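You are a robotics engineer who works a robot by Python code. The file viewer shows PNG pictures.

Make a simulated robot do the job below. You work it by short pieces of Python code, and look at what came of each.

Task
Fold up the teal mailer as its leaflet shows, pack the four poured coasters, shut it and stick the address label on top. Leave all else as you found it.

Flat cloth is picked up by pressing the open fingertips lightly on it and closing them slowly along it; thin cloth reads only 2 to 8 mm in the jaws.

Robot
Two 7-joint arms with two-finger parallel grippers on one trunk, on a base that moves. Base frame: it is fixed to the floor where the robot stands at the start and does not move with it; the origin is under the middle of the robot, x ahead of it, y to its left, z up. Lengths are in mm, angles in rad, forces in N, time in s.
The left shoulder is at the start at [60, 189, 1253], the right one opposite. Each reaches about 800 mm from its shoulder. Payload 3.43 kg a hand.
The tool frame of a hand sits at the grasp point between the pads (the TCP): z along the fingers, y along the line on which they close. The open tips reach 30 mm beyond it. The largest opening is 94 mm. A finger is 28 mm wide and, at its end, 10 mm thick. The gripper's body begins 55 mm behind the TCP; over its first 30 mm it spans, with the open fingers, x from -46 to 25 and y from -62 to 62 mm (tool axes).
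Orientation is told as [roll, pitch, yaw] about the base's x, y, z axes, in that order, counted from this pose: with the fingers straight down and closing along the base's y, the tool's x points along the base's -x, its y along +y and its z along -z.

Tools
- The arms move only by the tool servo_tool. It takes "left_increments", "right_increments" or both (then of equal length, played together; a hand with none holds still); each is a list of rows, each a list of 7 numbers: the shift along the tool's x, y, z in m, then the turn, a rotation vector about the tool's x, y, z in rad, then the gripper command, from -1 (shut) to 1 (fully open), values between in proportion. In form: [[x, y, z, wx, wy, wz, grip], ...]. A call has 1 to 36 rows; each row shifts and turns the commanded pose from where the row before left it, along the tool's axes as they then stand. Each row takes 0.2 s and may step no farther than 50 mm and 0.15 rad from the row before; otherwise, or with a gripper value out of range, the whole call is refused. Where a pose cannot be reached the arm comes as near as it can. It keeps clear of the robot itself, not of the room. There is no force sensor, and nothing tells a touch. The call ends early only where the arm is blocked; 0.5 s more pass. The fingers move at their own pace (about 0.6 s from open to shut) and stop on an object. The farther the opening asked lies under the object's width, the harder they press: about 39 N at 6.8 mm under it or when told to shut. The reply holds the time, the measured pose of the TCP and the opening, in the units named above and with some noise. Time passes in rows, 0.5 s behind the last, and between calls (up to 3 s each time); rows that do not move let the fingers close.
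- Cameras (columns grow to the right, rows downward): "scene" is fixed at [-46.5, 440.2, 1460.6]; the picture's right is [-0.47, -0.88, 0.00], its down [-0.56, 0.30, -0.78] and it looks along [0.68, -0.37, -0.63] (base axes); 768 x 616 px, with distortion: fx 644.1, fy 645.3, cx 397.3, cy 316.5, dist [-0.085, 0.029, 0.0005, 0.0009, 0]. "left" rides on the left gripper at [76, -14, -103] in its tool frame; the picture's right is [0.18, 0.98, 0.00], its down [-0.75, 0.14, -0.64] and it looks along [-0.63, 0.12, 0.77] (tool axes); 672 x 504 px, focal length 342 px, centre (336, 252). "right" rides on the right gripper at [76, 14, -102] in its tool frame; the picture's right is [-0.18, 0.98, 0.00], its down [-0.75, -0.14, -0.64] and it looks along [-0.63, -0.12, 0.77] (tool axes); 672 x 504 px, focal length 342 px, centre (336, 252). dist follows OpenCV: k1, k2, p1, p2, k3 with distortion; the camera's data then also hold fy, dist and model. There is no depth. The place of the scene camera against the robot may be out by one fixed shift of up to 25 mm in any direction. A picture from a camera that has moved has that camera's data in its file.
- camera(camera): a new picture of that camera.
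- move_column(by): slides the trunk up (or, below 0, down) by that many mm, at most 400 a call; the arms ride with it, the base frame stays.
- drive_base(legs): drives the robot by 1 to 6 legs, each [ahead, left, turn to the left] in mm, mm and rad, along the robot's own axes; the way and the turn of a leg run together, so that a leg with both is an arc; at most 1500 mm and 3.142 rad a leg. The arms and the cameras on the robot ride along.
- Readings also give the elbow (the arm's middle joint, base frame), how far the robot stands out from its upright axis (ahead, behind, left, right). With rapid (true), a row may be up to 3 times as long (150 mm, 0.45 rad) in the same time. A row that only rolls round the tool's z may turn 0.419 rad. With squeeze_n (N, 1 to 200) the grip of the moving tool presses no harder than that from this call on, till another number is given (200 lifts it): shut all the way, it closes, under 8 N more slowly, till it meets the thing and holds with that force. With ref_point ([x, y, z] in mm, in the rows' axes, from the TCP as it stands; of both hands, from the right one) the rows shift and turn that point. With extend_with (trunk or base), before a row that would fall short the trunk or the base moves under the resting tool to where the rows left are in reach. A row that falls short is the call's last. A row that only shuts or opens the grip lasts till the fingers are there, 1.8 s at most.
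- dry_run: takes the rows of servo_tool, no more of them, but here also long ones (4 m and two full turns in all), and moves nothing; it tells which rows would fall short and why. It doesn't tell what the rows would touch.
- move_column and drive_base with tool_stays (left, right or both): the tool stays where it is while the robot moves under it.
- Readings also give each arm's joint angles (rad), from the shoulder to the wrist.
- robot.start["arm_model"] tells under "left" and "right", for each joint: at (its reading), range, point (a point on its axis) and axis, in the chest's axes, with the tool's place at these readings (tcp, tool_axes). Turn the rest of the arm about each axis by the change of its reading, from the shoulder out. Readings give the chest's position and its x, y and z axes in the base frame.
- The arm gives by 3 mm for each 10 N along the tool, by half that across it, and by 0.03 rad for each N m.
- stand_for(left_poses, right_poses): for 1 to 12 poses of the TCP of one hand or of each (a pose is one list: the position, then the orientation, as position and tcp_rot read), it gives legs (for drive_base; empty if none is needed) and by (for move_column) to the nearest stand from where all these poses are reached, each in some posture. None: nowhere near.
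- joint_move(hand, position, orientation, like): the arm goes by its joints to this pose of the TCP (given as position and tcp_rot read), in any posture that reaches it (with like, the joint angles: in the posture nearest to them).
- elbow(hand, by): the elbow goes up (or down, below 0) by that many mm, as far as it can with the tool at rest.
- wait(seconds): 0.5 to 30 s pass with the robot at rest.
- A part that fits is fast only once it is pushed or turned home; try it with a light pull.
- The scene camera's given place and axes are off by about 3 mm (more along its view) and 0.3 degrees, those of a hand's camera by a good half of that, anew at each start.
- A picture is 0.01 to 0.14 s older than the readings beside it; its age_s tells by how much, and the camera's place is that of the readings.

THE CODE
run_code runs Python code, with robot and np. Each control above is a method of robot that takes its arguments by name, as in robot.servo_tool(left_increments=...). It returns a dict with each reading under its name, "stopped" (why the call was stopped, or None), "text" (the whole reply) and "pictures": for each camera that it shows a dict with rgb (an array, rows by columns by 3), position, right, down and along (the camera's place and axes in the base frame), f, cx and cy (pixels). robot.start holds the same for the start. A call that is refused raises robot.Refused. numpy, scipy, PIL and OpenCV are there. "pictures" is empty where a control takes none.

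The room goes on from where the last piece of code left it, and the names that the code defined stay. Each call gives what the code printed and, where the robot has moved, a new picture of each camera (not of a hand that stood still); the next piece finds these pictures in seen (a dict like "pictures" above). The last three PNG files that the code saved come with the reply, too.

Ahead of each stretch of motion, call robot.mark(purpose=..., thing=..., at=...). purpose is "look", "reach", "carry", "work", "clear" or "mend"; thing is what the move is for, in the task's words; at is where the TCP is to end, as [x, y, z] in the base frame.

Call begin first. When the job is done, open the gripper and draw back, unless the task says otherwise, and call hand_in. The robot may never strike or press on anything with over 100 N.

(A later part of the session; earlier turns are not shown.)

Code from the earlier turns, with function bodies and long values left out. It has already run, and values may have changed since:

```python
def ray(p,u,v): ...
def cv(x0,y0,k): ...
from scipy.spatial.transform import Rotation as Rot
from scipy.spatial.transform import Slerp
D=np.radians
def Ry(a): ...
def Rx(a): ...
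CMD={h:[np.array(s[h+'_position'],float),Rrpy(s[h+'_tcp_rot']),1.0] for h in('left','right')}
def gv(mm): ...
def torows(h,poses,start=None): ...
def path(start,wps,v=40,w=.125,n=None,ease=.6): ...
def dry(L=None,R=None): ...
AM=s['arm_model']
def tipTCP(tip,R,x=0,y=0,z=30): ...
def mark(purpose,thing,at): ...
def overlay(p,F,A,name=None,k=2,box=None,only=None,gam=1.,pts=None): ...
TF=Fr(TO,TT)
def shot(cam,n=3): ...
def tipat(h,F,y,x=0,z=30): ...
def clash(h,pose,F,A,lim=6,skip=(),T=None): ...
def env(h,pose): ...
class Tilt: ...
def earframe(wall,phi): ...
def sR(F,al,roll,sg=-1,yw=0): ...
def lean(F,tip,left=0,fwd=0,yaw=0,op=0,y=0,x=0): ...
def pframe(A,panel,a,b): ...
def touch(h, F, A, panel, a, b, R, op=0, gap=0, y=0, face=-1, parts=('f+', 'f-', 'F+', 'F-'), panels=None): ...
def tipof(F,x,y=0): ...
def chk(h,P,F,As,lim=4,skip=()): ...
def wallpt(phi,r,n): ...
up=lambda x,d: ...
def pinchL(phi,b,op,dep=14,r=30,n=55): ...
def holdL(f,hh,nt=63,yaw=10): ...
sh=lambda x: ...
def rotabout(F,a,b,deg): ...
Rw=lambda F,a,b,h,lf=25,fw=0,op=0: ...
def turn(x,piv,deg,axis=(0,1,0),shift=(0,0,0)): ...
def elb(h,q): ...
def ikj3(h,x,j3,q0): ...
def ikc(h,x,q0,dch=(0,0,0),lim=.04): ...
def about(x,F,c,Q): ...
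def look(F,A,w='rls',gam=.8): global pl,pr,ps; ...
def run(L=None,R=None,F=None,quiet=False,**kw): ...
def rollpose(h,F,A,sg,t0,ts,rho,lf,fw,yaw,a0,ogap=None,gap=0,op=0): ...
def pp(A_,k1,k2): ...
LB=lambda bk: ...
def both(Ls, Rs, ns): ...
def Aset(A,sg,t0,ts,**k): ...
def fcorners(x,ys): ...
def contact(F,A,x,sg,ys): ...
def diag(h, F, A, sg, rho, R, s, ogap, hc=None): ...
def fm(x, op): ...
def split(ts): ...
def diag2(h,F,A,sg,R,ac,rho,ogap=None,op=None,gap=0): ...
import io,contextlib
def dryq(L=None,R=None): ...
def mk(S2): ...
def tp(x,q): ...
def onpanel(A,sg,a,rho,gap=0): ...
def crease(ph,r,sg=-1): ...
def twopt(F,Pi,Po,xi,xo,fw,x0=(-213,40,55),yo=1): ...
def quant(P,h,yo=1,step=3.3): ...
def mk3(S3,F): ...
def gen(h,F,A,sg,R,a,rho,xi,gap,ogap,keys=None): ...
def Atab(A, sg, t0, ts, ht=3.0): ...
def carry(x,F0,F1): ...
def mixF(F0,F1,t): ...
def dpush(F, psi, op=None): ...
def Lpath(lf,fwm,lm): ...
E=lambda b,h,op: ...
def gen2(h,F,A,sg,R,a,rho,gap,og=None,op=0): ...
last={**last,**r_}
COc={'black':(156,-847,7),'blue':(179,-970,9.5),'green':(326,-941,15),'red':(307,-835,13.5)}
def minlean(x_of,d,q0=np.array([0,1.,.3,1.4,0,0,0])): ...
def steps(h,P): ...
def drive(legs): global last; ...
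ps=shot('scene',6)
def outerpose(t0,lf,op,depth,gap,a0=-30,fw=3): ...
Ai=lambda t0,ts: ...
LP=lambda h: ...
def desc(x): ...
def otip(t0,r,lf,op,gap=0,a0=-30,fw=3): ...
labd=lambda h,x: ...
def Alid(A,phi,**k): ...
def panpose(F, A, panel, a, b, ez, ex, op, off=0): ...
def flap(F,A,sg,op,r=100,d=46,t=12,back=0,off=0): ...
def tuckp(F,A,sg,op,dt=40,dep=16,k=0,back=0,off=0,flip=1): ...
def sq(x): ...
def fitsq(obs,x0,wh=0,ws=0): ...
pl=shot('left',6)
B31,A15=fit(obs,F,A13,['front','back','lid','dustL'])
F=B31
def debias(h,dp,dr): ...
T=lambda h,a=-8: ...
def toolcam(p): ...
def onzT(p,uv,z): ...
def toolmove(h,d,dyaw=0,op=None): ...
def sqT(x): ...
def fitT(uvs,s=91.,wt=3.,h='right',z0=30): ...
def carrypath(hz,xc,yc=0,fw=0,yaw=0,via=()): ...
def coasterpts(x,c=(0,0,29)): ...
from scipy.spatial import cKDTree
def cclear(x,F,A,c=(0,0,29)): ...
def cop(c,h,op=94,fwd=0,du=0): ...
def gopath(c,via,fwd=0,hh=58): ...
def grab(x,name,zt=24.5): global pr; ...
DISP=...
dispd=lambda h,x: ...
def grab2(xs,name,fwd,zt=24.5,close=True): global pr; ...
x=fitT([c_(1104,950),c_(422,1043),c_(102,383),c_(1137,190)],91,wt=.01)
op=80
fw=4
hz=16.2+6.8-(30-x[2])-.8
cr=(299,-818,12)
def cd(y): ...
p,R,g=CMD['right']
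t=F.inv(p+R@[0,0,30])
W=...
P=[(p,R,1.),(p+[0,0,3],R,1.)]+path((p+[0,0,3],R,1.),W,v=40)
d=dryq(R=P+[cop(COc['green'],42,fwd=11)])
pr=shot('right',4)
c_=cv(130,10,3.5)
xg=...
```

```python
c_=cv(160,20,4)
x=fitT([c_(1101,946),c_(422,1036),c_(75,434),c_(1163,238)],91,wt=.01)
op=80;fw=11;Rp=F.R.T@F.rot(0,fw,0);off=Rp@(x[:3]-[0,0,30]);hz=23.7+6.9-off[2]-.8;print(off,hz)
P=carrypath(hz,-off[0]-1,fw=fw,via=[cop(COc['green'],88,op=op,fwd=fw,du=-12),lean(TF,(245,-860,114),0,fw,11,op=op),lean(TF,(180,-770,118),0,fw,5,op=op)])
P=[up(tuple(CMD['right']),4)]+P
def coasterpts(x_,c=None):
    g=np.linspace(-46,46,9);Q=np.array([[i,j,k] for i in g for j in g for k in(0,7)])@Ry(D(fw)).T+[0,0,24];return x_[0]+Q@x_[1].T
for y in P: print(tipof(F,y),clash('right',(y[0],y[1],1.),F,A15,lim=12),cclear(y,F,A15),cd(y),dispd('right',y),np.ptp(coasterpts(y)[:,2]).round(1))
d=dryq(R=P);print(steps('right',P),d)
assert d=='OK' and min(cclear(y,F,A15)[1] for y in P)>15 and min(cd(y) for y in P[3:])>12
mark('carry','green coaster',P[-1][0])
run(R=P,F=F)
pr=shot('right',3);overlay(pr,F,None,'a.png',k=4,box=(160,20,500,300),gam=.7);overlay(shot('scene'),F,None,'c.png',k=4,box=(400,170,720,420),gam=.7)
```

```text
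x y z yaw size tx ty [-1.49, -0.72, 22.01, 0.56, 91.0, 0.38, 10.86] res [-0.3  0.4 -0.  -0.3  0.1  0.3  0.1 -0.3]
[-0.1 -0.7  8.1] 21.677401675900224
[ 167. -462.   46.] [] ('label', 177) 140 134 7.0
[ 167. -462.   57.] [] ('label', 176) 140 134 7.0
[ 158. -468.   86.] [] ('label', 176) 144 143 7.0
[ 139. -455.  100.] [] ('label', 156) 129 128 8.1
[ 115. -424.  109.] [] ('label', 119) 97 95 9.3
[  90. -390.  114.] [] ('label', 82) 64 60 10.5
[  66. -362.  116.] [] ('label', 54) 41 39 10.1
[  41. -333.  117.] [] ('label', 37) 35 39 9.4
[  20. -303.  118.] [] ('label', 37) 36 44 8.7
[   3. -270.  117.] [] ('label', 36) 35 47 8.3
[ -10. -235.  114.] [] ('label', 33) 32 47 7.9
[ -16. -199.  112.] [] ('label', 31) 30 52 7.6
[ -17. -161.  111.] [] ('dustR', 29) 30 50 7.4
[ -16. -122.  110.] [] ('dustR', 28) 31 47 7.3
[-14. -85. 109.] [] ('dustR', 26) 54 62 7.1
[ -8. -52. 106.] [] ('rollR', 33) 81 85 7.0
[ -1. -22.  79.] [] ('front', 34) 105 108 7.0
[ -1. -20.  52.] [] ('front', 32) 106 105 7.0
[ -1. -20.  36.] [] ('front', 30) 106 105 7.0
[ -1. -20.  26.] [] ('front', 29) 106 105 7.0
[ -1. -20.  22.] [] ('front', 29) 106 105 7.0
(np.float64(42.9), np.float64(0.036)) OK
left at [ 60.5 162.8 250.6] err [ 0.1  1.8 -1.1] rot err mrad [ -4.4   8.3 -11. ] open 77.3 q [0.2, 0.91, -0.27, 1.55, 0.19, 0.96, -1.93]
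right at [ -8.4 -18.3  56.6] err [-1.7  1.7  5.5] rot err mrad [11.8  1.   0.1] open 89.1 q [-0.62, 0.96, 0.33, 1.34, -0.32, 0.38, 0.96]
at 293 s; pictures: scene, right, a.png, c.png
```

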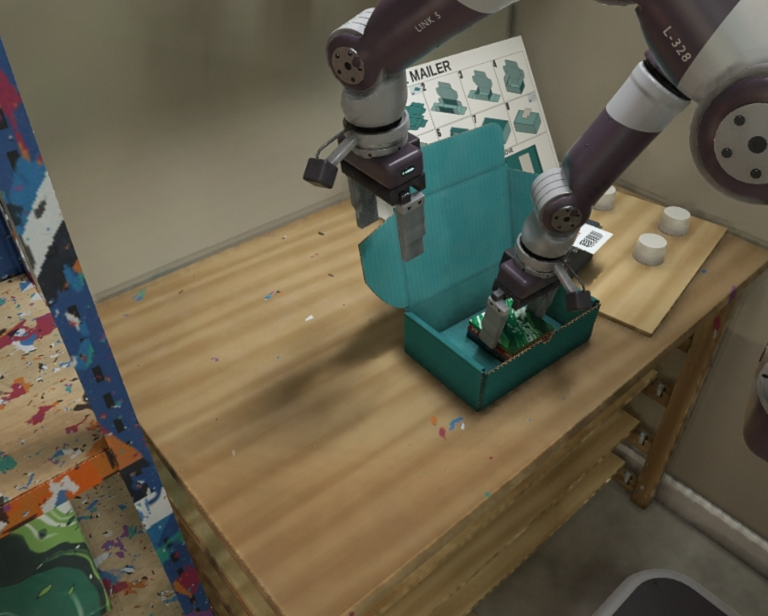

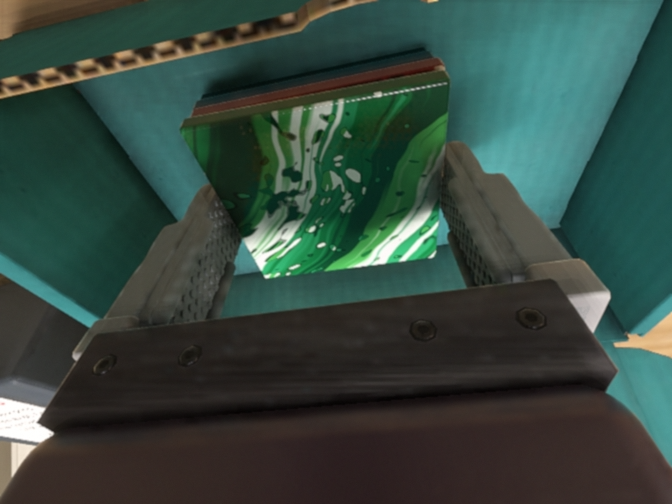

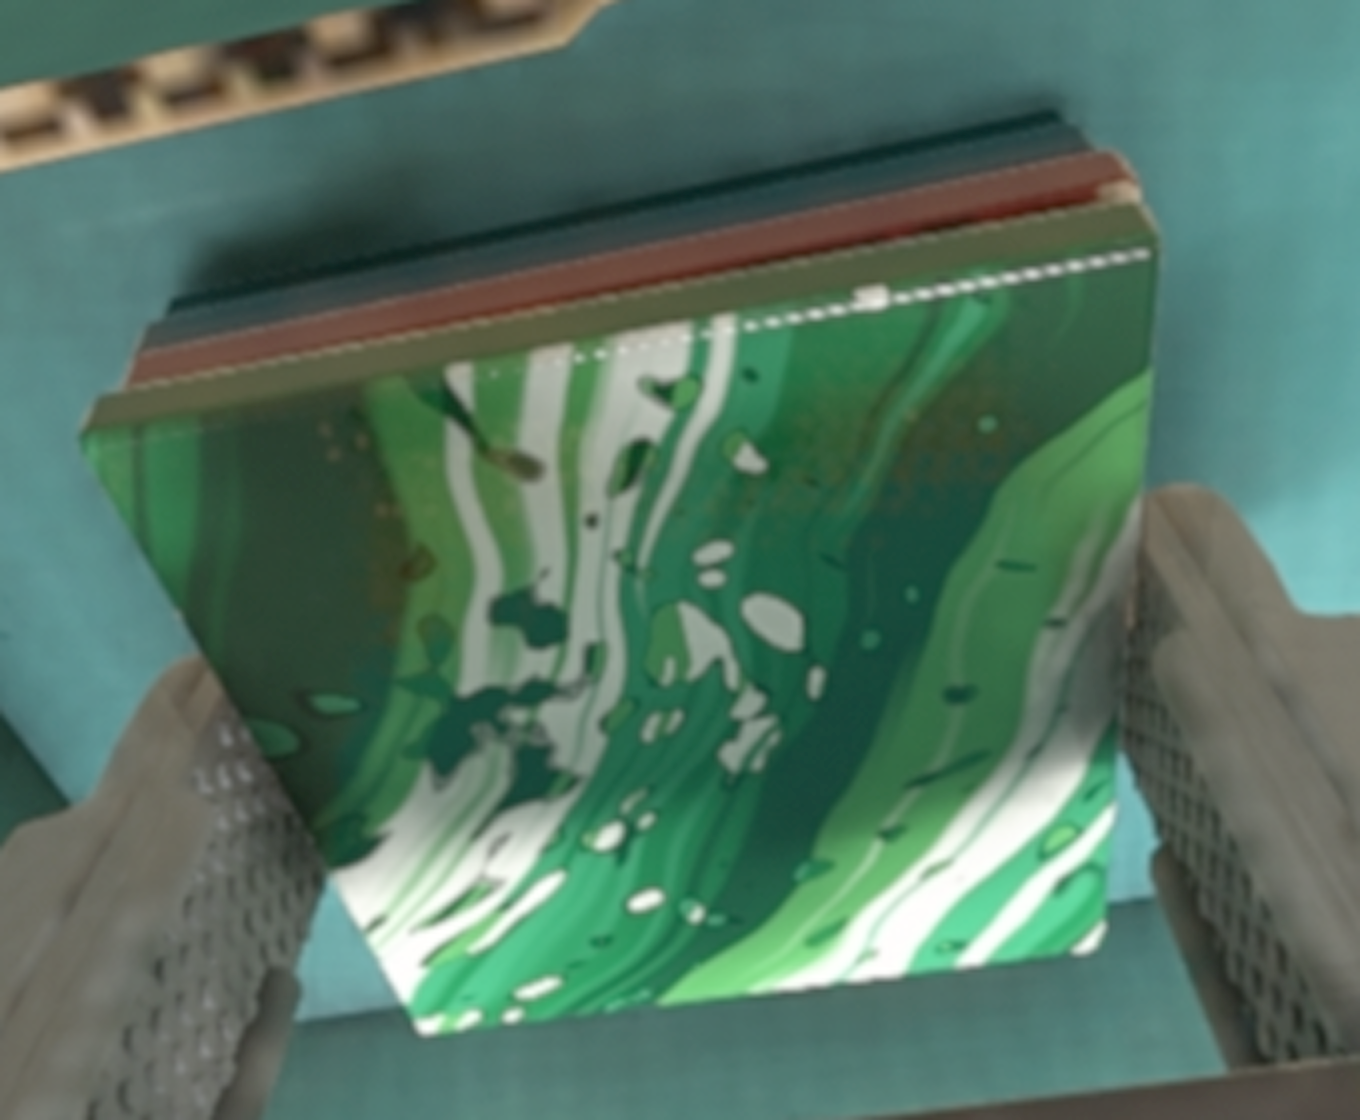

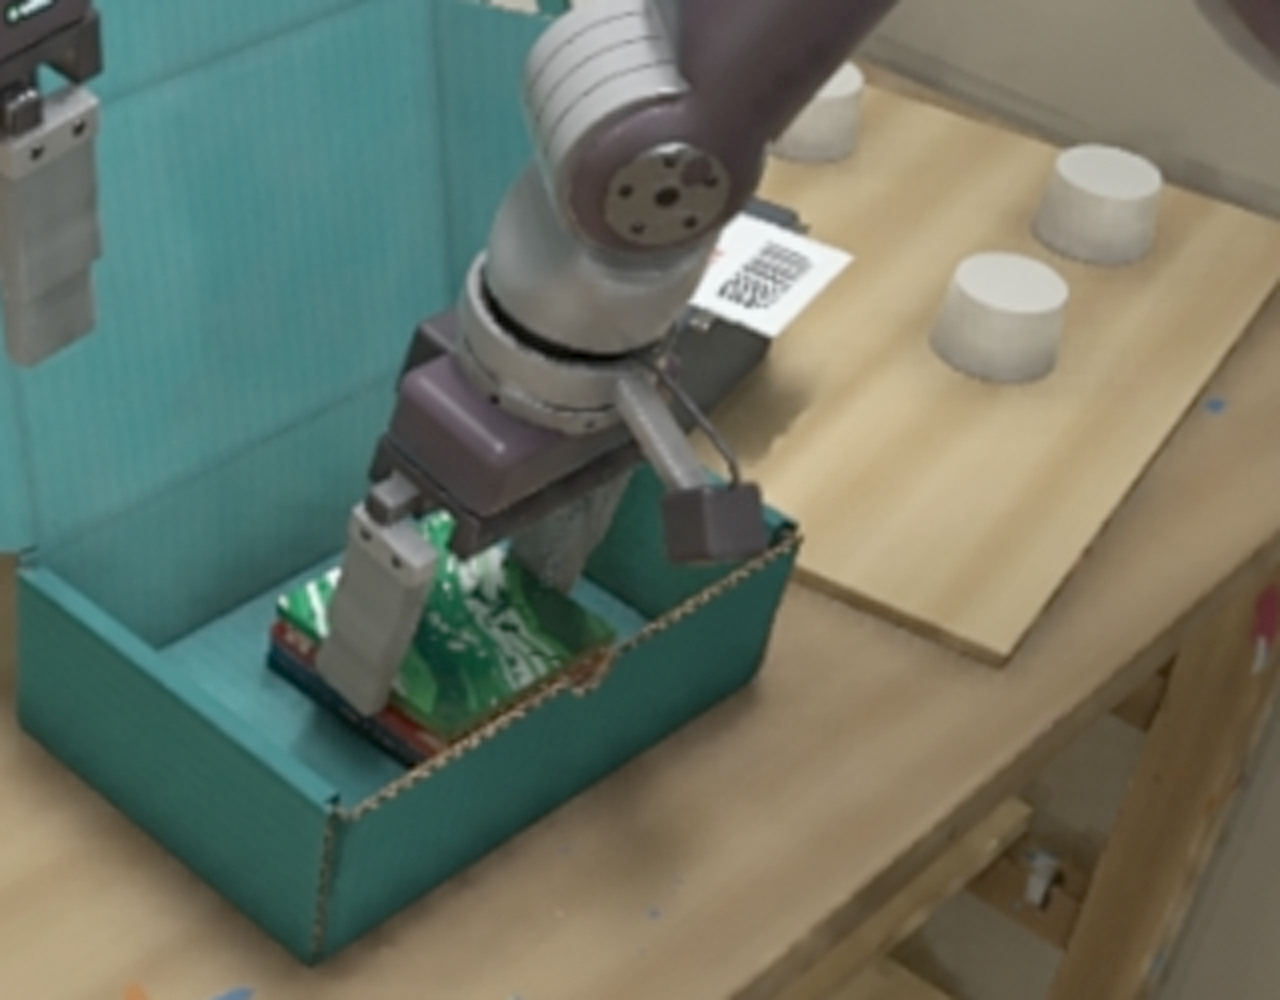

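```python
tc=toolcam(pr);c_=cv(160,20,4)
def onxT(uv,x=14):
    o,d=ray(tc,*uv);return (o+d*(x-o[0])/d[0]).round(1)
print('tip inner',onxT(c_(1142,497)),'tip outer',onxT(c_(1215,492)),'before step',onxT(c_(1298,612)),'step',onxT(c_(1358,620)),'rib',onxT(c_(1165,635)))
A16={**A15,'tuck':0}
LN=lambda F,A,r=105,d=36,lf=40,fw=14,gap=0:touch('right',F,A,'dustR',149+r,-(107+d),F.rot(0,fw,lf),op=0,gap=gap)
dR0=A16['dustR']
fs=(0,.2,.4,.6,.8,1)
As=[Alid(A16,82,dustL=95*f,dustR=dR0+(101-dR0)*f) for f in fs]+[Alid(A16,ph,dustL=95,dustR=101) for ph in(72,61,50,40)]
KL=[flap(F,A_,1,0,t=8) for A_ in As];KR=[LN(F,A_) for A_ in As]
qL=np.array(last['left_joint angles']);qR=np.array([-.1,1,0,1.6,1.2,.6,-1])
for A_,l_,r_ in zip(As,KL,KR):
    qL,e=ikc('left',l_,qL);qR,e2=ikc('right',r_,qR)
    print('L',tipof(F,l_),qL.round(2).tolist(),round(e,1),clash('left',(l_[0],l_[1],gv(6)),F,A_,lim=8,skip=('dustL',)),'wr',TF.inv(l_[0]-l_[1][:,2]*255).round(0))
    print('     R',tipof(F,r_),qR.round(2).tolist(),round(e2,1),clash('right',r_,F,A_,lim=8,skip=('dustR',)),labd('right',r_))
```

```text
tip inner [14.  48.1 30.3] tip outer [14.  54.8 28.7] before step [14.  54.7  3.1] step [14.  58.6  0.3] rib [14.  43.6  2.7]
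L [ 69. 153. 174.] [0.18, 0.94, -0.22, 1.61, 0.26, 0.73, -1.99] 0.0 [] wr [ 214. -280.  454.]
     R [  49. -140.  176.] [0.01, 0.76, 0.04, 1.85, 1.37, 0.67, -1.08] 0.0 [] 101
L [ 54. 150. 172.] [0.19, 0.87, -0.19, 1.74, 0.31, 0.6, -1.72] 0.0 [] wr [ 186. -284.  450.]
     R [  43. -136.  176.] [0.0, 0.74, 0.05, 1.87, 1.4, 0.67, -1.11] 0.0 [] 103
L [ 41. 143. 170.] [0.17, 0.8, -0.17, 1.86, 0.35, 0.48, -1.42] 0.0 [] wr [ 161. -296.  446.]
     R [  38. -129.  175.] [-0.02, 0.73, 0.06, 1.89, 1.43, 0.66, -1.13] 0.0 [] 106
L [ 31. 132. 169.] [0.13, 0.76, -0.15, 1.95, 0.34, 0.38, -1.06] 0.0 [] wr [ 141. -316.  444.]
     R [  34. -121.  174.] [-0.04, 0.72, 0.07, 1.9, 1.46, 0.65, -1.14] 0.0 [] 110
L [ 25. 118. 168.] [0.08, 0.73, -0.14, 2.01, 0.25, 0.3, -0.59] 0.0 [] wr [ 129. -342.  442.]
     R [  33. -114.  174.] [-0.05, 0.72, 0.07, 1.9, 1.48, 0.64, -1.15] 0.0 [] 114
L [ 24. 103. 168.] [0.01, 0.72, -0.14, 2.02, 0.03, 0.27, 0.0] 0.0 [] wr [ 125. -370.  442.]
     R [  32. -108.  174.] [-0.07, 0.72, 0.08, 1.9, 1.5, 0.63, -1.15] 0.0 [] 117
L [  9. 103. 156.] [0.02, 0.66, -0.08, 2.22, -0.18, -0.12, 0.21] 0.0 [] wr [  64. -367.  412.]
     R [  15. -109.  163.] [-0.07, 0.7, 0.12, 1.95, 1.59, 0.63, -1.26] 0.0 [] 111
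L [ -6. 103. 140.] [0.03, 0.67, 0.04, 2.35, -0.07, -0.57, 0.09] 0.0 [] wr [   3. -365.  368.]
     R [  -0. -108.  149.] [-0.08, 0.69, 0.18, 1.97, 1.7, 0.63, -1.39] 0.0 [] 99
L [-16. 103. 122.] [0.05, 0.76, 0.19, 2.39, -0.07, -1.04, 0.06] 0.0 [] wr [ -48. -362.  313.]
     R [ -13. -109.  132.] [-0.08, 0.7, 0.23, 1.98, 1.8, 0.64, -1.51] 0.0 [] 85
L [-23. 103. 104.] [0.06, 0.91, 0.32, 2.33, -0.08, -1.43, 0.05] 0.0 [] wr [ -84. -361.  255.]
     R [ -21. -108.  114.] [-0.09, 0.72, 0.27, 1.98, 1.88, 0.66, -1.6] 0.0 [] 70
at 293 s; pictures: none, as the robot has not moved
```

```python
A40=Alid(A16,40,dustL=89,dustR=89)
def lidp(F,A,gap,r=118,b=-78,lf=32,fw=14): return touch('right',F,A,'lid',149+r,b,F.rot(0,fw,lf),op=0,gap=gap)
At=[{**A40,'tuck':t_} for t_ in(0,24,48,72,95)]+[Alid({**A40,'tuck':95},ph) for ph in(32,26,22)]
KT=[tuckp(F,A_,1,0,dt=39,dep=18) for A_ in At]
Tpre=tuckp(F,At[0],1,30,dt=39,dep=18,back=40)
Lb=flap(F,As[-1],1,22,t=8,back=42)
def midp(x,y,f,sh=(0,0,0),op=None):
    R=Slerp([0,1],Rot.from_matrix([x[1],y[1]]))(f).as_matrix();t=(x[0]+x[1][:,2]*30)*(1-f)+(y[0]+y[1][:,2]*30)*f+F.R@np.array(sh,float)
    return (tipTCP(t,R),R,x[2]*(1-f)+y[2]*f if op is None else gv(op))
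Lm=[midp(Lb,Tpre,.22,(-4,30,-4)),midp(Lb,Tpre,.6,(0,32,0))]
PT=path(KL[-1][:2]+(gv(22),),[Lb]+Lm+[Tpre,(KT[0][0],KT[0][1],gv(30))],v=30,w=.13)
qL=np.array([0.06,0.91,0.32,2.33,-0.08,-1.43,0.05])
for x,A_ in list(zip(PT,[A40]*len(PT)))+list(zip(KT,At)):
    qL,e=ikc('left',x,qL);print(tipof(F,x),round((x[2]+1)*47),qL.round(2).tolist(),round(e,1),clash('left',x,F,A_,lim=5),env('left',x),'wr',TF.inv(x[0]-x[1][:,2]*255).round(0))
print(dryq(L=[flap(F,As[0],1,94,t=8,back=45)]+KL+[Lb]+Lm+[Tpre]+KT))
for A_ in(At[0],At[4],At[-1],Alid({**A40,'tuck':85},0)):
    x=lidp(F,A_,0);print(tipof(F,x),clash('right',x,F,A_,lim=8),labd('right',x))
```

```text
[-36. 102. 113.] 22 [0.06, 0.89, 0.34, 2.38, -0.08, -1.47, 0.04] 0.0 [('f+', 'dustL', 4)] (99, 251, 380) wr [ -98. -361.  264.]
[-57. 102. 126.] 22 [0.07, 0.84, 0.37, 2.45, -0.09, -1.53, 0.03] 0.0 [] (112, 259, 390) wr [-118. -360.  277.]
[-62. 106. 130.] 22 [0.2, 0.87, 0.41, 2.44, -0.27, -1.62, -0.11] 0.0 [] (116, 267, 385) wr [-131. -336.  266.]
[-64. 119. 133.] 23 [0.4, 0.9, 0.43, 2.38, -0.54, -1.62, -0.28] 0.0 [] (119, 280, 370) wr [-138. -299.  251.]
[-64. 133. 136.] 23 [0.57, 0.93, 0.42, 2.31, -0.79, -1.56, -0.4] 0.0 [] (122, 294, 353) wr [-138. -260.  236.]
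[-63. 139. 139.] 24 [0.68, 0.96, 0.39, 2.24, -0.99, -1.51, -0.45] 0.0 [] (124, 301, 341) wr [-134. -228.  222.]
[-62. 143. 143.] 24 [0.74, 0.99, 0.37, 2.17, -1.16, -1.48, -0.46] 0.0 [] (69, 306, 328) wr [-126. -199.  209.]
[-61. 146. 149.] 25 [0.79, 1.02, 0.33, 2.1, -1.32, -1.46, -0.46] 0.0 [] (68, 311, 315) wr [-114. -171.  199.]
[-60. 149. 154.] 25 [0.81, 1.05, 0.3, 2.02, -1.45, -1.47, -0.44] 0.0 [] (59, 316, 301) wr [ -99. -145.  190.]
[-59. 150. 159.] 26 [0.82, 1.08, 0.26, 1.94, -1.58, -1.49, -0.42] 0.0 [] (58, 320, 286) wr [ -81. -122.  183.]
[-59. 150. 165.] 26 [0.81, 1.11, 0.23, 1.87, -1.68, -1.52, -0.41] 0.0 [] (59, 322, 272) wr [ -60. -102.  178.]
[-60. 148. 170.] 27 [0.8, 1.14, 0.2, 1.79, -1.78, -1.56, -0.41] 0.0 [] (61, 322, 258) wr [-37. -85. 174.]
[-60. 145. 175.] 28 [0.78, 1.17, 0.17, 1.72, -1.86, -1.61, -0.41] 0.0 [] (64, 322, 247) wr [-12. -72. 173.]
[-61. 142. 181.] 28 [0.75, 1.19, 0.14, 1.65, -1.94, -1.65, -0.42] 0.0 [] (70, 322, 224) wr [ 16. -62. 175.]
[-61. 139. 187.] 29 [0.72, 1.22, 0.11, 1.58, -2.0, -1.71, -0.43] 0.0 [] (77, 321, 195) wr [ 45. -56. 179.]
[-61. 135. 192.] 29 [0.68, 1.24, 0.08, 1.51, -2.07, -1.76, -0.45] 0.0 [] (85, 320, 166) wr [ 75. -53. 184.]
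[-60. 130. 195.] 30 [0.65, 1.27, 0.05, 1.44, -2.12, -1.8, -0.47] 0.0 [] (94, 317, 141) wr [106. -54. 190.]
[-60. 125. 195.] 30 [0.61, 1.3, 0.03, 1.37, -2.17, -1.84, -0.5] 0.0 [] (101, 312, 125) wr [133. -60. 195.]
[-60. 101. 195.] 30 [0.56, 1.26, 0.05, 1.44, -2.14, -1.8, -0.54] 0.0 [] (101, 291, 142) wr [133. -83. 195.]
[-60.  86. 195.] 30 [0.54, 1.24, 0.07, 1.48, -2.12, -1.77, -0.56] 0.0 [] (101, 277, 154) wr [131. -98. 195.]
[-60.  86. 195.] 0 [0.54, 1.24, 0.07, 1.48, -2.12, -1.77, -0.56] 0.0 [('f+', 'tuck', 1), ('f-', 'tuck', -1)] (101, 278, 154) wr [131. -98. 195.]
[-68.  86. 181.] 0 [0.55, 1.25, 0.1, 1.46, -2.13, -1.76, -1.01] 0.0 [('f+', 'tuck', 1), ('f-', 'tuck', -1)] (116, 275, 159) wr [124. -98. 181.]
[-69.  86. 165.] 0 [0.55, 1.29, 0.12, 1.41, -2.14, -1.75, -1.44] 0.0 [('f+', 'tuck', 1), ('f-', 'tuck', -1)] (102, 270, 160) wr [123. -98. 165.]
[-63.  86. 150.] 0 [0.54, 1.33, 0.14, 1.33, -2.13, -1.76, -1.84] 0.0 [('f+', 'tuck', 1), ('f-', 'tuck', -1)] (83, 266, 156) wr [128. -98. 150.]
[-53.  86. 138.] 0 [0.53, 1.38, 0.14, 1.25, -2.11, -1.77, -2.21] 0.0 [('f+', 'tuck', 1), ('f-', 'tuck', -1), ('f-', 'dustL', 3)] (78, 262, 150) wr [139. -99. 138.]
[-60.  86. 119.] 0 [0.54, 1.43, 0.15, 1.21, -2.12, -1.76, -2.37] 0.0 [('f+', 'tuck', 1), ('f-', 'tuck', -1), ('f-', 'dustL', 3)] (63, 261, 154) wr [131. -98. 119.]
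[-64.  86. 104.] 0 [0.54, 1.47, 0.16, 1.17, -2.13, -1.76, -2.49] 0.0 [('f+', 'tuck', 0), ('f-', 'tuck', 0), ('f-', 'dustL', 3)] (51, 260, 157) wr [128. -98. 104.]
[-66.  86.  93.] 0 [0.54, 1.5, 0.16, 1.14, -2.13, -1.76, -2.56] 0.0 [('f+', 'tuck', 0), ('f-', 'tuck', 0), ('f-', 'feL', 5), ('F-', 'feL', 3), ('f-', 'outL', 3), ('F+', 'outL', 5), ('F-', 'outL', 1), ('f-', 'rollL', 3), ('F+', 'rollL', 5), ('F-', 'rollL', 0), ('f-', 'inL', 3), ('f-', 'dustL', 3)] (41, 260, 157) wr [126. -98.  93.]
left hand would fall short: row 9, 10, 11, 12, 13, 14, 15, 16, 17, 18, 19, 20, 21, 22, 23 (row 9: joint 2 at its end (1 is at the shoulder); short by 
[ -1. -78. 159.] [('f+', 'lid', 2), ('f-', 'lid', 1)] 127
[ -1. -78. 159.] [('f+', 'lid', 2), ('f-', 'lid', 1)] 127
[-23. -78. 129.] [('f+', 'lid', 4), ('f-', 'lid', 1)] 102
[-35. -78.  80.] [('f+', 'lid', 4), ('f-', 'lid', 1)] 65
at 293 s; pictures: scene
```

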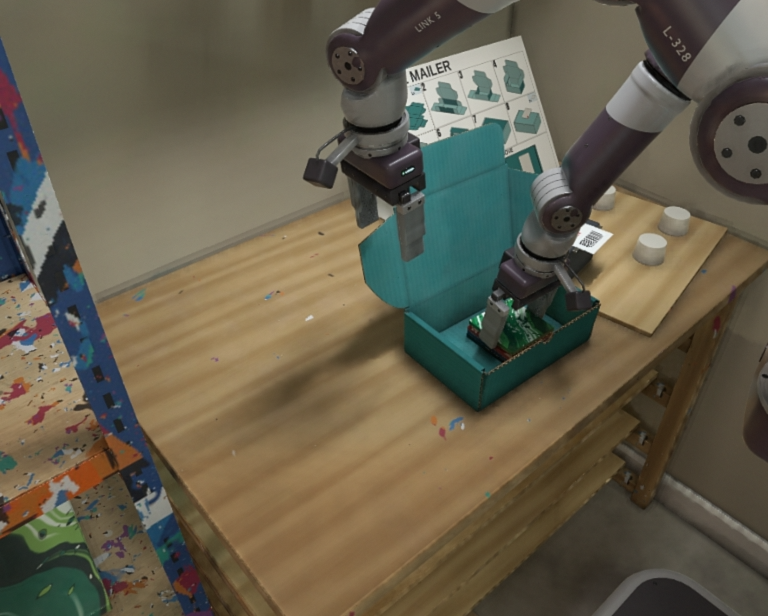

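```python
def dryt(L=None,R=None):
    with contextlib.redirect_stdout(io.StringIO()): r_=dry(L=L,R=R)
    return r_['text']
print(dryt(L=[flap(F,As[0],1,94,t=8,back=45)]+KL))
print(AM['left']['range'])
for t in(0,4,14):
  for dl in(90,95,100):
    As2=[Alid(A16,82,dustL=dl*f) for f in fs]+[Alid(A16,ph,dustL=dl) for ph in(72,61,50,40)]
    K2=[flap(F,A_,1,0,t=t) for A_ in As2]
    print(t,dl,dryt(L=[flap(F,As2[0],1,94,t=t,back=45)]+K2)[:170])
```

```text
left hand would fall short: row 9, 10, 11 (row 9: joint 2 at its end (1 is at the shoulder); short by 9.0 mm and 0.07 rad; another posture of the arm reaches the last pose; with extend_with the robot looks for a place from which the rows are in reach)
[[-2.25147, 2.25147], [-0.31416, 2.70526], [-0.45379, 1.65806], [0.03491, 2.56563], [-2.86234, 2.86234], [-2.00713, 0.95993], [-3.00197, 3.00197]]
0 90 left hand would fall short: row 10, 11 (row 10: joint 2 at its end (1 is at the shoulder); short by 18.0 mm and 0.14 rad; another posture of the arm reaches the last pose
0 95 left hand would fall short: row 10, 11 (row 10: joint 2 at its end (1 is at the shoulder); short by 18.0 mm and 0.14 rad; another posture of the arm reaches the last pose
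0 100 left hand would fall short: row 10, 11 (row 10: joint 2 at its end (1 is at the shoulder); short by 18.0 mm and 0.122 rad; another posture of the arm reaches the last pos
4 90 left hand would fall short: row 10, 11 (row 10: joint 2 at its end (1 is at the shoulder); short by 25.0 mm and 0.192 rad; another posture of the arm reaches the last pos
4 95 left hand would fall short: row 10, 11 (row 10: joint 2 at its end (1 is at the shoulder); short by 25.0 mm and 0.192 rad; another posture of the arm reaches the last pos
4 100 left hand would fall short: row 10, 11 (row 10: joint 2 at its end (1 is at the shoulder); short by 26.0 mm and 0.192 rad; another posture of the arm reaches the last pos
14 90 left hand would fall short: row 9, 10, 11 (row 9: joint 2 at its end (1 is at the shoulder); short by 19.0 mm and 0.14 rad; another posture of the arm reaches the last po
14 95 every row is in reach
14 100 left hand would fall short: row 9, 10, 11 (row 9: joint 2 at its end (1 is at the shoulder); short by 20.0 mm and 0.14 rad; another posture of the arm reaches the last po
at 293 s; pictures: scene
```

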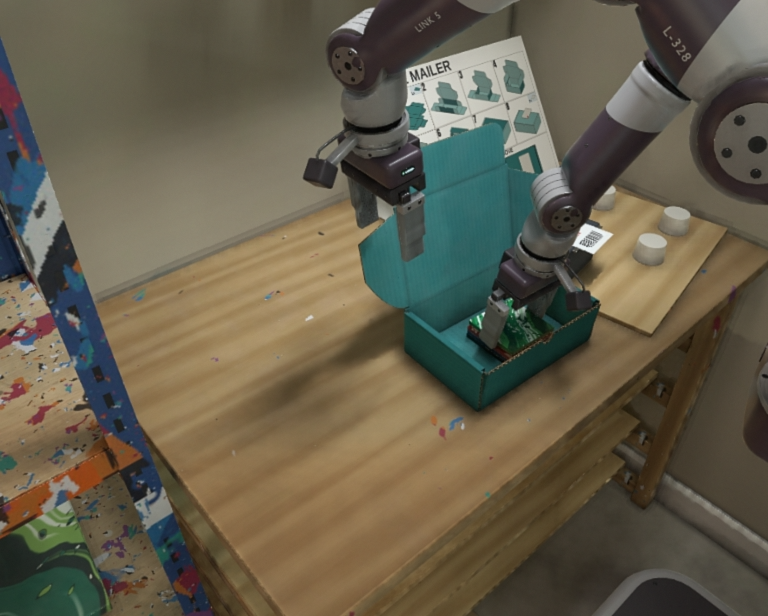

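```python
def tilt(x,eps):
    t=x[0]+x[1][:,2]*22;Q=F.R@Rx(D(eps))@F.R.T;return (t+Q@(x[0]-t),Q@x[1],x[2])
def drl(L=None,R=None):
    n=max(len(L or[]),len(R or[]));a={}
    for h,x in(('left',L),('right',R)):
        if x: a[h+'_increments']=torows(h,list(x)+[x[-1]]*(n-len(x)))
    return robot.dry_run(**a)['text']
for t in(8,12):
  out=[]
  for eps in np.arange(-3,3.1,.5):
    As2=[Alid(A16,82,dustL=95*f) for f in fs];As3=[Alid(A16,ph,dustL=95) for ph in(79,74,69,64,58,52,46,40)]
    K2=[flap(F,A_,1,0,t=t) for A_ in As2]+[tilt(flap(F,A_,1,0,t=t),eps*w_) for A_,w_ in zip(As3,(1,1,1,1,.5,0,0,0))]
    tx=drl(L=[flap(F,As2[0],1,94,t=t,back=45)]+K2);out.append((float(eps),'OK' if 'every row' in tx else tx[28:34]))
  print(t,out)
```

```text
8 [(-3.0, 'row 12'), (-2.5, 'row 12'), (-2.0, 'row 12'), (-1.5, 'row 12'), (-1.0, 'row 12'), (-0.5, 'row 12'), (0.0, 'row 12'), (0.5, 'OK'), (1.0, 'OK'), (1.5, 'OK'), (2.0, 'OK'), (2.5, 'row 12'), (3.0, 'row 12')]
12 [(-3.0, 'row 11'), (-2.5, 'row 11'), (-2.0, 'row 11'), (-1.5, 'row 11'), (-1.0, 'row 11'), (-0.5, 'row 11'), (0.0, 'row 11'), (0.5, 'OK'), (1.0, 'OK'), (1.5, 'OK'), (2.0, 'OK'), (2.5, 'row 11'), (3.0, 'row 11')]
at 293 s; pictures: scene
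```

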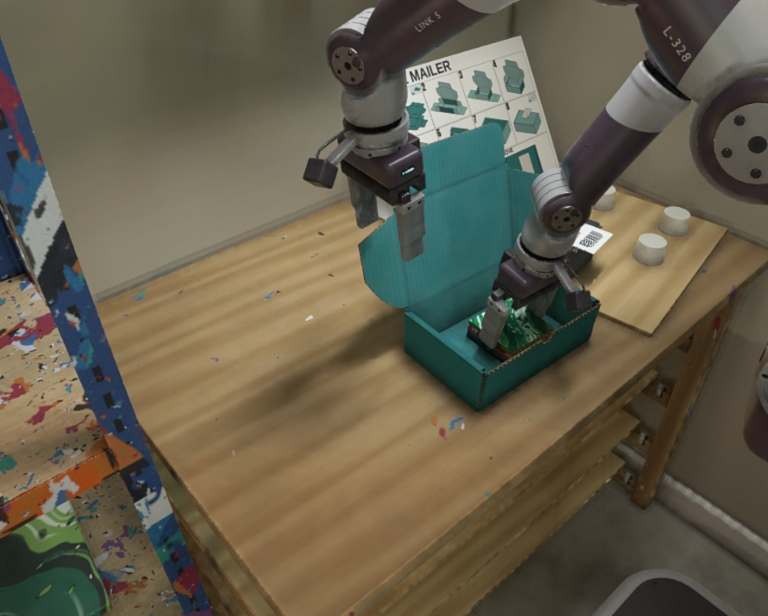

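```python
A82=Alid(A16,82,dustL=0)
GL=flap(F,A82,1,0,t=8,r=97)
p,R,g=CMD['right']
Rrel=[(p+[0,0,4],R,1.),(p+[0,0,6],R,1.)]
Rrdy=LN(F,A82,gap=12)
Rk=[(p+[0,0,32],R,1.),lean(F,(-10,-45,105),4,12,0,op=70),lean(F,(-16,-140,150),22,13,0,op=30),lean(F,(8,-178,172),36,14,0,op=0),lean(F,(44,-163,177),40,14,0,op=0),Rrdy]
PR=Rrel+path(Rrel[-1],Rk,v=36,w=.12);PR=quant(PR,'right',0)
PR=[(a,b,-1. if c<gv(5) else c) for a,b,c in PR]
def shift(x,d,op=None): return (x[0]+F.R@np.array(d,float),x[1],x[2] if op is None else gv(op))
Ld=path(tuple(CMD['left']),[shift(GL,(13,3,36),94),shift(GL,(12,0,0),94)],n=6);Ld=[(a,b,1.) for a,b,c in Ld]
Lc=[shift(GL,(10,0,0),76),shift(GL,(7,0,0),54),shift(GL,(3,0,0),32),shift(GL,(0,0,0),12),GL,GL]
PL=[tuple(CMD['left'])]*(len(PR)-len(Ld)-len(Lc)+1)+Ld+Lc
print(len(PL),len(PR))
for i,x in enumerate(PR): print('R',tipof(F,x),round((x[2]+1)*47),clash('right',x,F,A16,lim=10),clash('right',x,F,A82,lim=10),labd('right',x))
for i,x in enumerate(PL): print('L',tipof(F,x),round((x[2]+1)*47),clash('left',x,F,A16,lim=10))
print(steps('left',PL),steps('right',PR),drl(L=PL,R=PR))
```

```text
14 13
R [ -1. -20.  26.] 94 [] [] 119
R [ -1. -20.  28.] 94 [] [] 119
R [ -1. -20.  42.] 94 [] [] 118
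R [ -2. -22.  69.] 88 [] [] 120
R [ -9. -40. 100.] 73 [] [] 116
R [-13. -64. 119.] 60 [] [] 105
R [-16. -97. 133.] 48 [] [] 88
R [ -17. -129.  145.] 36 [] [] 77
R [ -13. -152.  156.] 22 [] [] 77
R [  -2. -173.  167.] 8 [] [] 82
R [  20. -175.  174.] 0 [] [] 89
R [  47. -161.  177.] 0 [('f+', 'dustR', 8)] [] 94
R [  58. -151.  178.] 0 [('f+', 'dustR', -2), ('f-', 'dustR', 5)] [] 97
L [ 62. 157. 222.] 77 []
L [ 62. 157. 222.] 77 []
L [ 67. 157. 220.] 94 []
L [ 79. 156. 213.] 94 []
L [ 82. 156. 204.] 94 []
L [ 82. 155. 192.] 94 []
L [ 82. 154. 178.] 94 []
L [ 81. 153. 171.] 94 [('f+', 'dustL', 10)]
L [ 79. 153. 171.] 76 [('f+', 'dustL', -1), ('F+', 'dustL', 9)]
L [ 76. 153. 171.] 54 [('f+', 'dustL', -2), ('F+', 'dustL', 10)]
L [ 72. 153. 171.] 32 [('f+', 'dustL', 10)]
L [ 69. 153. 171.] 12 []
L [ 69. 153. 171.] 0 []
L [ 69. 153. 171.] 0 []
(np.float64(14.8), np.float64(0.042)) (np.float64(38.2), np.float64(0.116)) every row is in reach
at 293 s; pictures: scene
```

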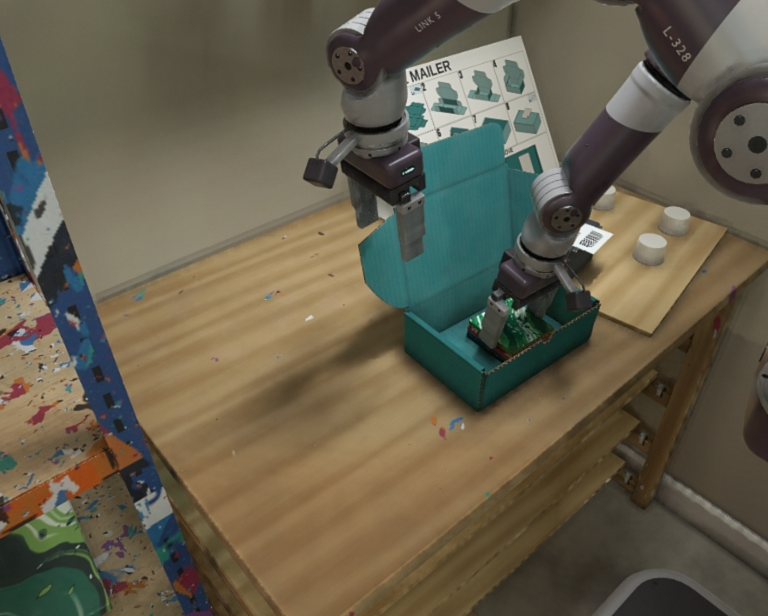

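```python
PR=PR[:-1];PR[-1]=shift(PR[-1],(-3,-2,0))
mark('reach','dust flaps of the teal mailer',GL[0])
run(L=PL,R=PR,F=F,squeeze_n=200)
look(F,A82,'rls')
```

```text
left at [ 65.8 160.1 203.4] err [0.4 2.9 2.9] rot err mrad [-5.8 -2.9 -4.4] open 2.0 q [0.2, 0.92, -0.2, 1.64, 0.29, 0.71, -2.04]
right at [  35.8 -183.3  198.5] err [-1.4 -1.9 -1. ] rot err mrad [-3.5  3.   1. ] open 0.0 q [0.06, 0.26, 0.94, 1.3, 1.17, 0.74, -0.88]
at 297 s; pictures: scene, right, left, b.png, c.png, a.png
```

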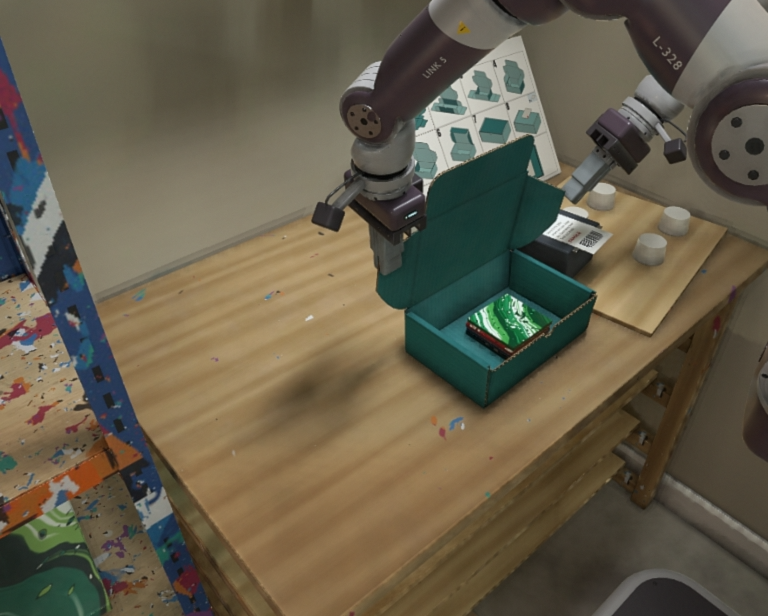

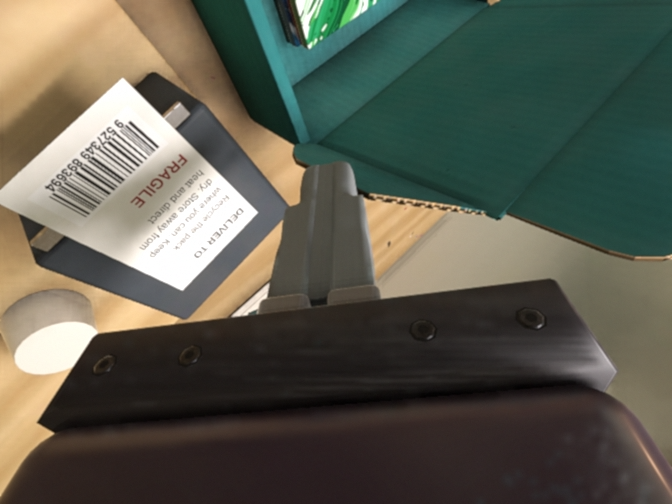

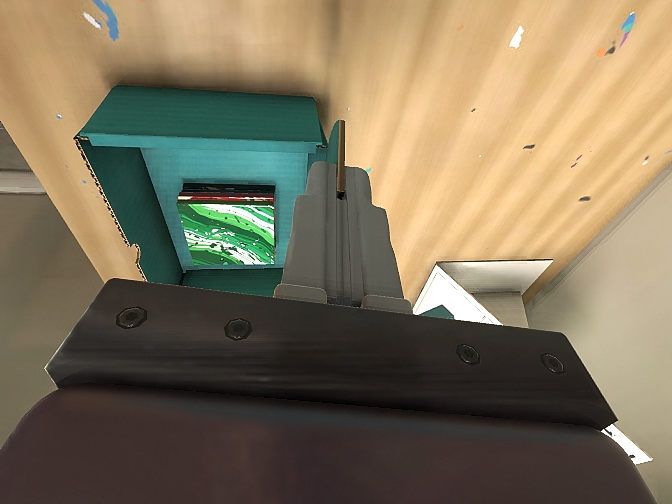

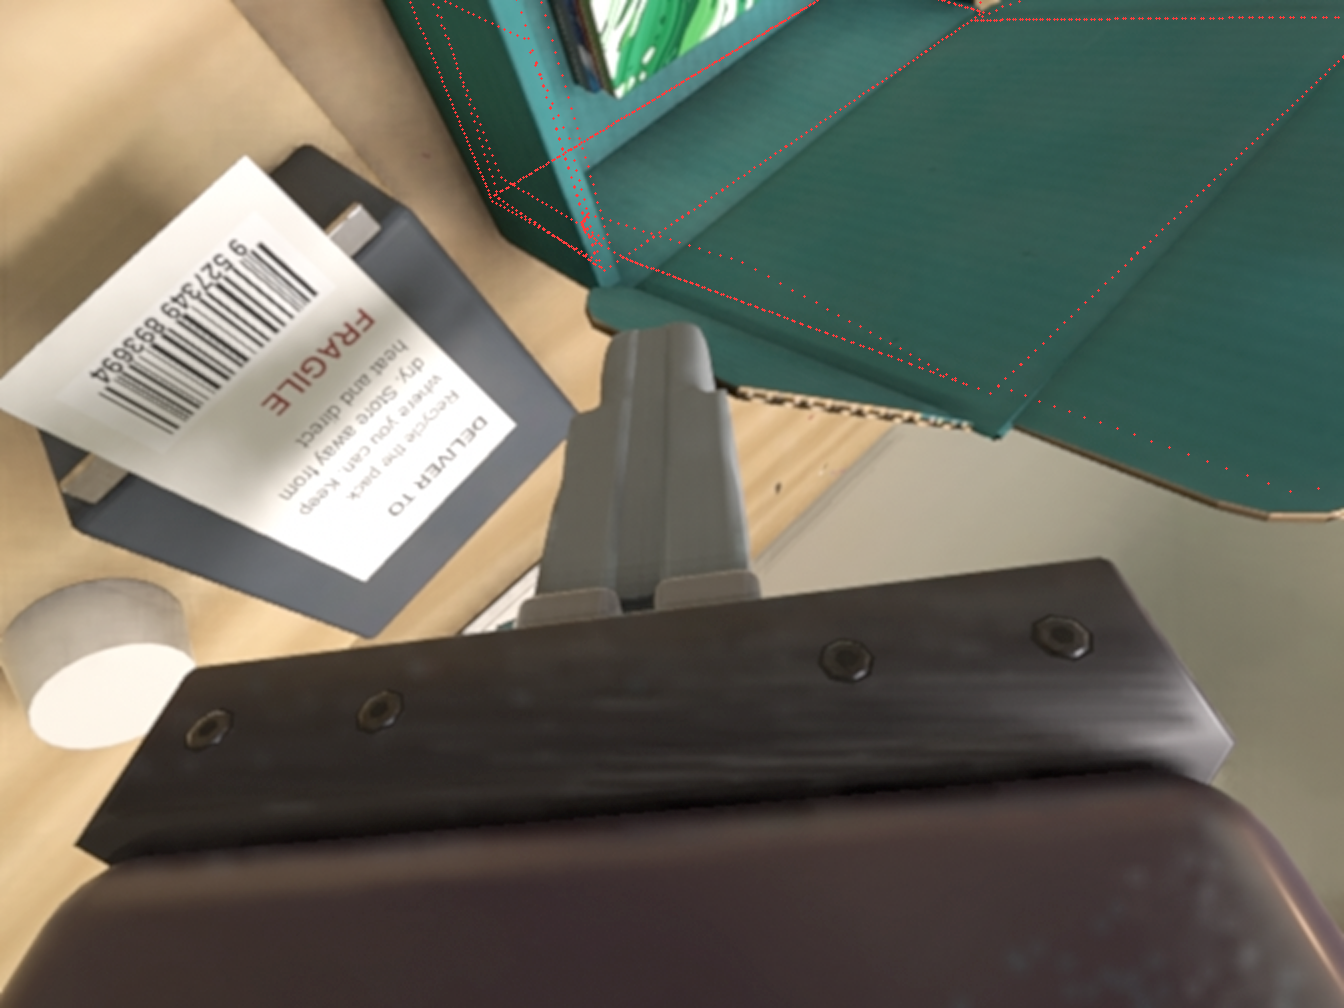

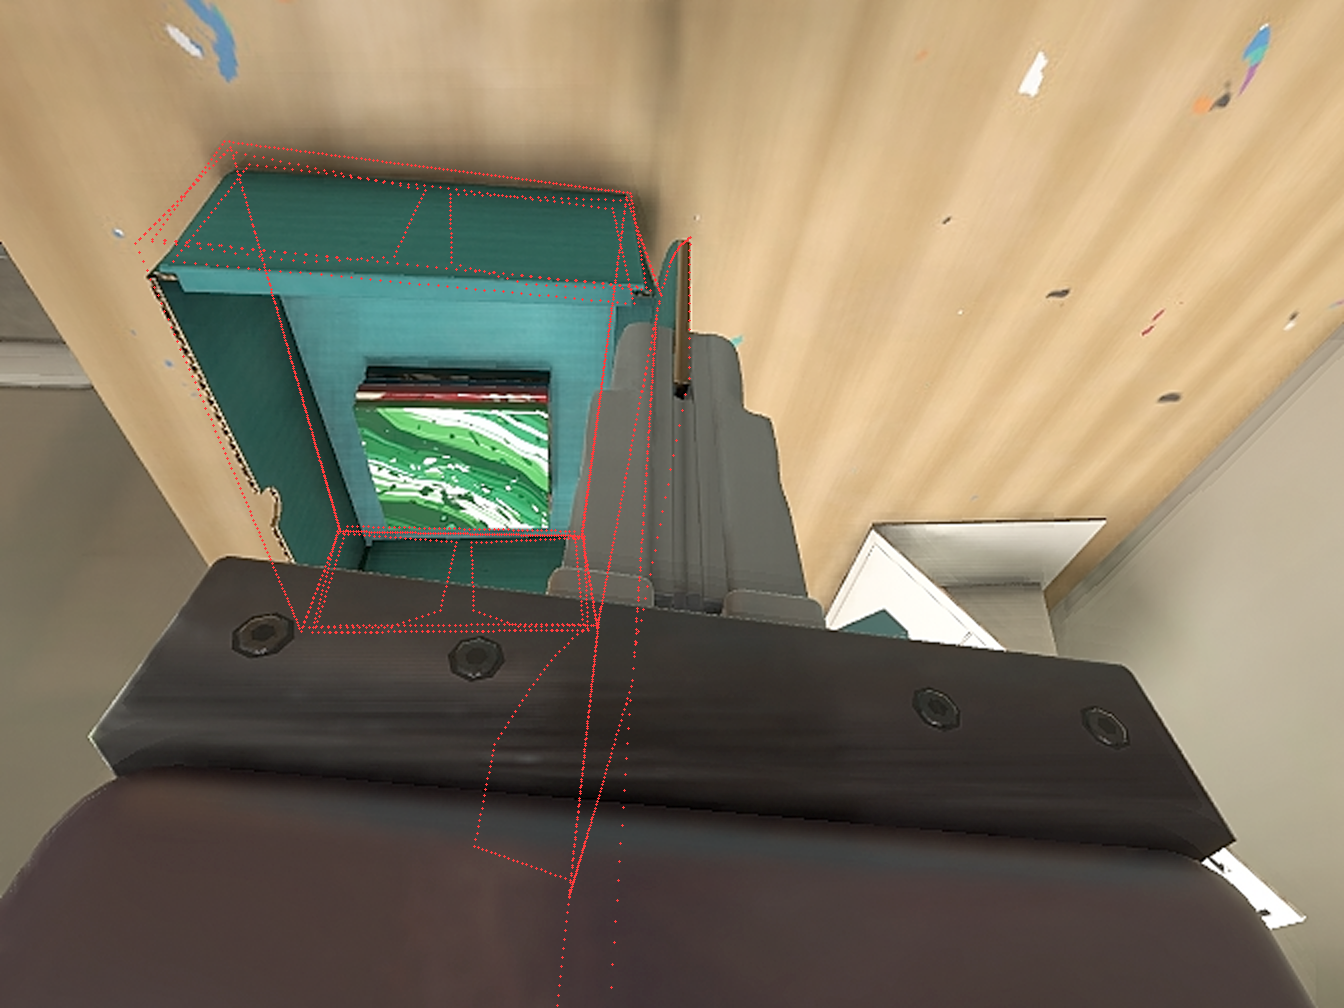

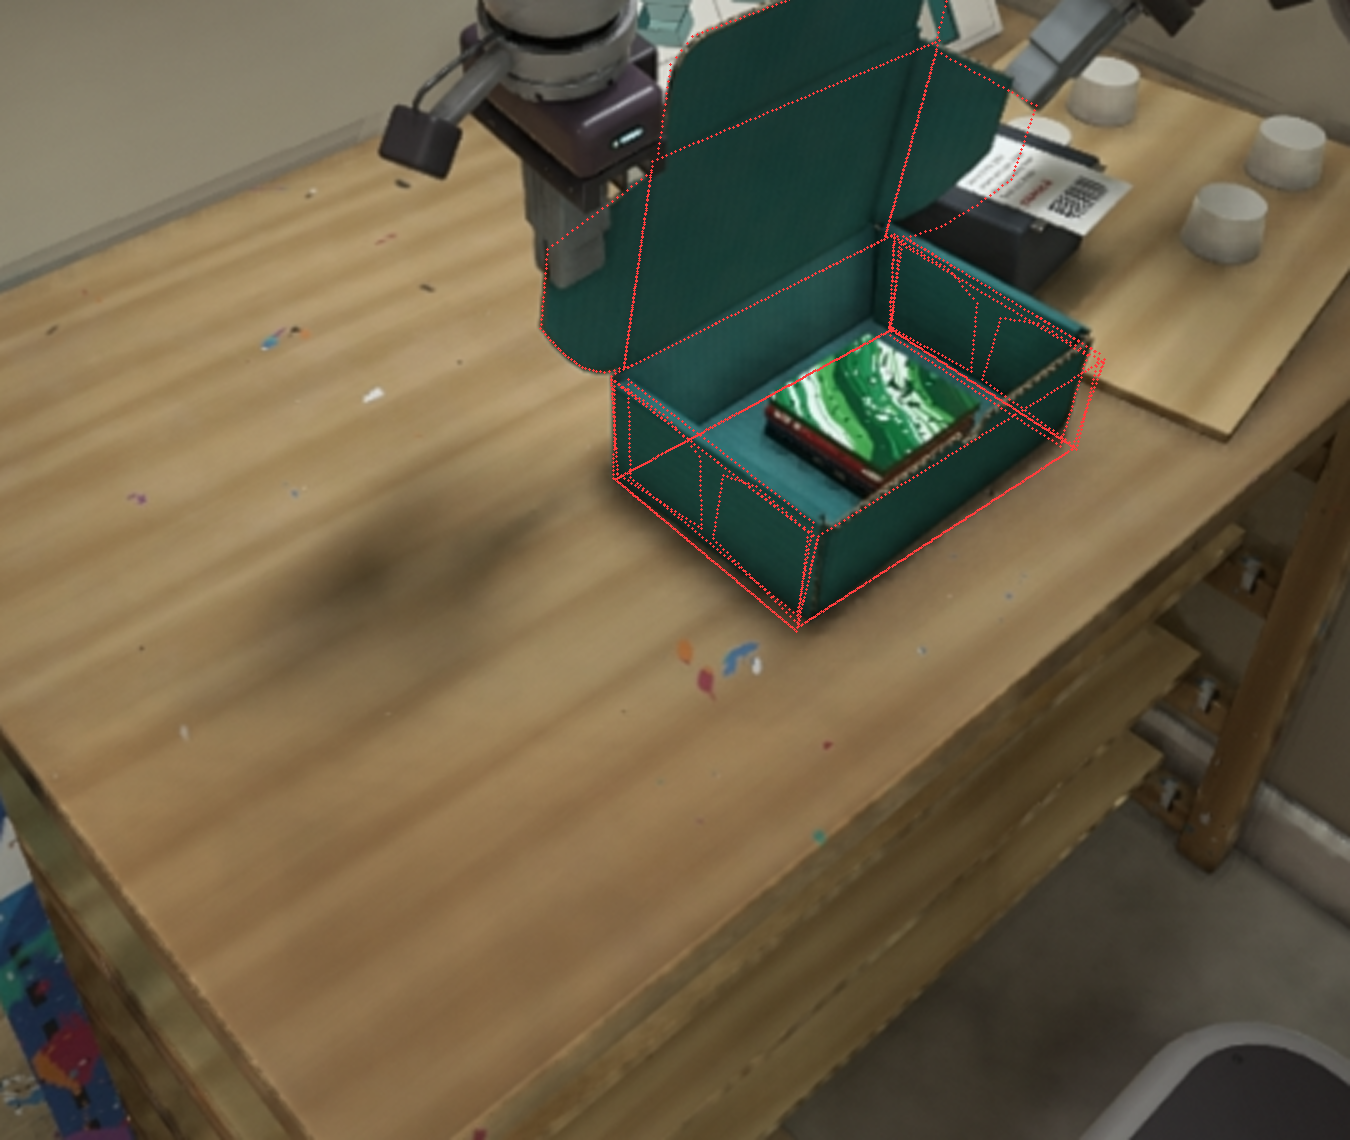

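```python
overlay(ps,F,None,'a.png',k=5,box=(380,120,620,420),gam=.6)
overlay(pl,F,None,'b.png',k=4,box=(60,70,380,300),gam=.7)
overlay(pr,F,None,'c.png',k=3,box=(230,0,672,280),gam=.6)
```

```text
at 297 s; pictures: a.png, b.png, c.png
```

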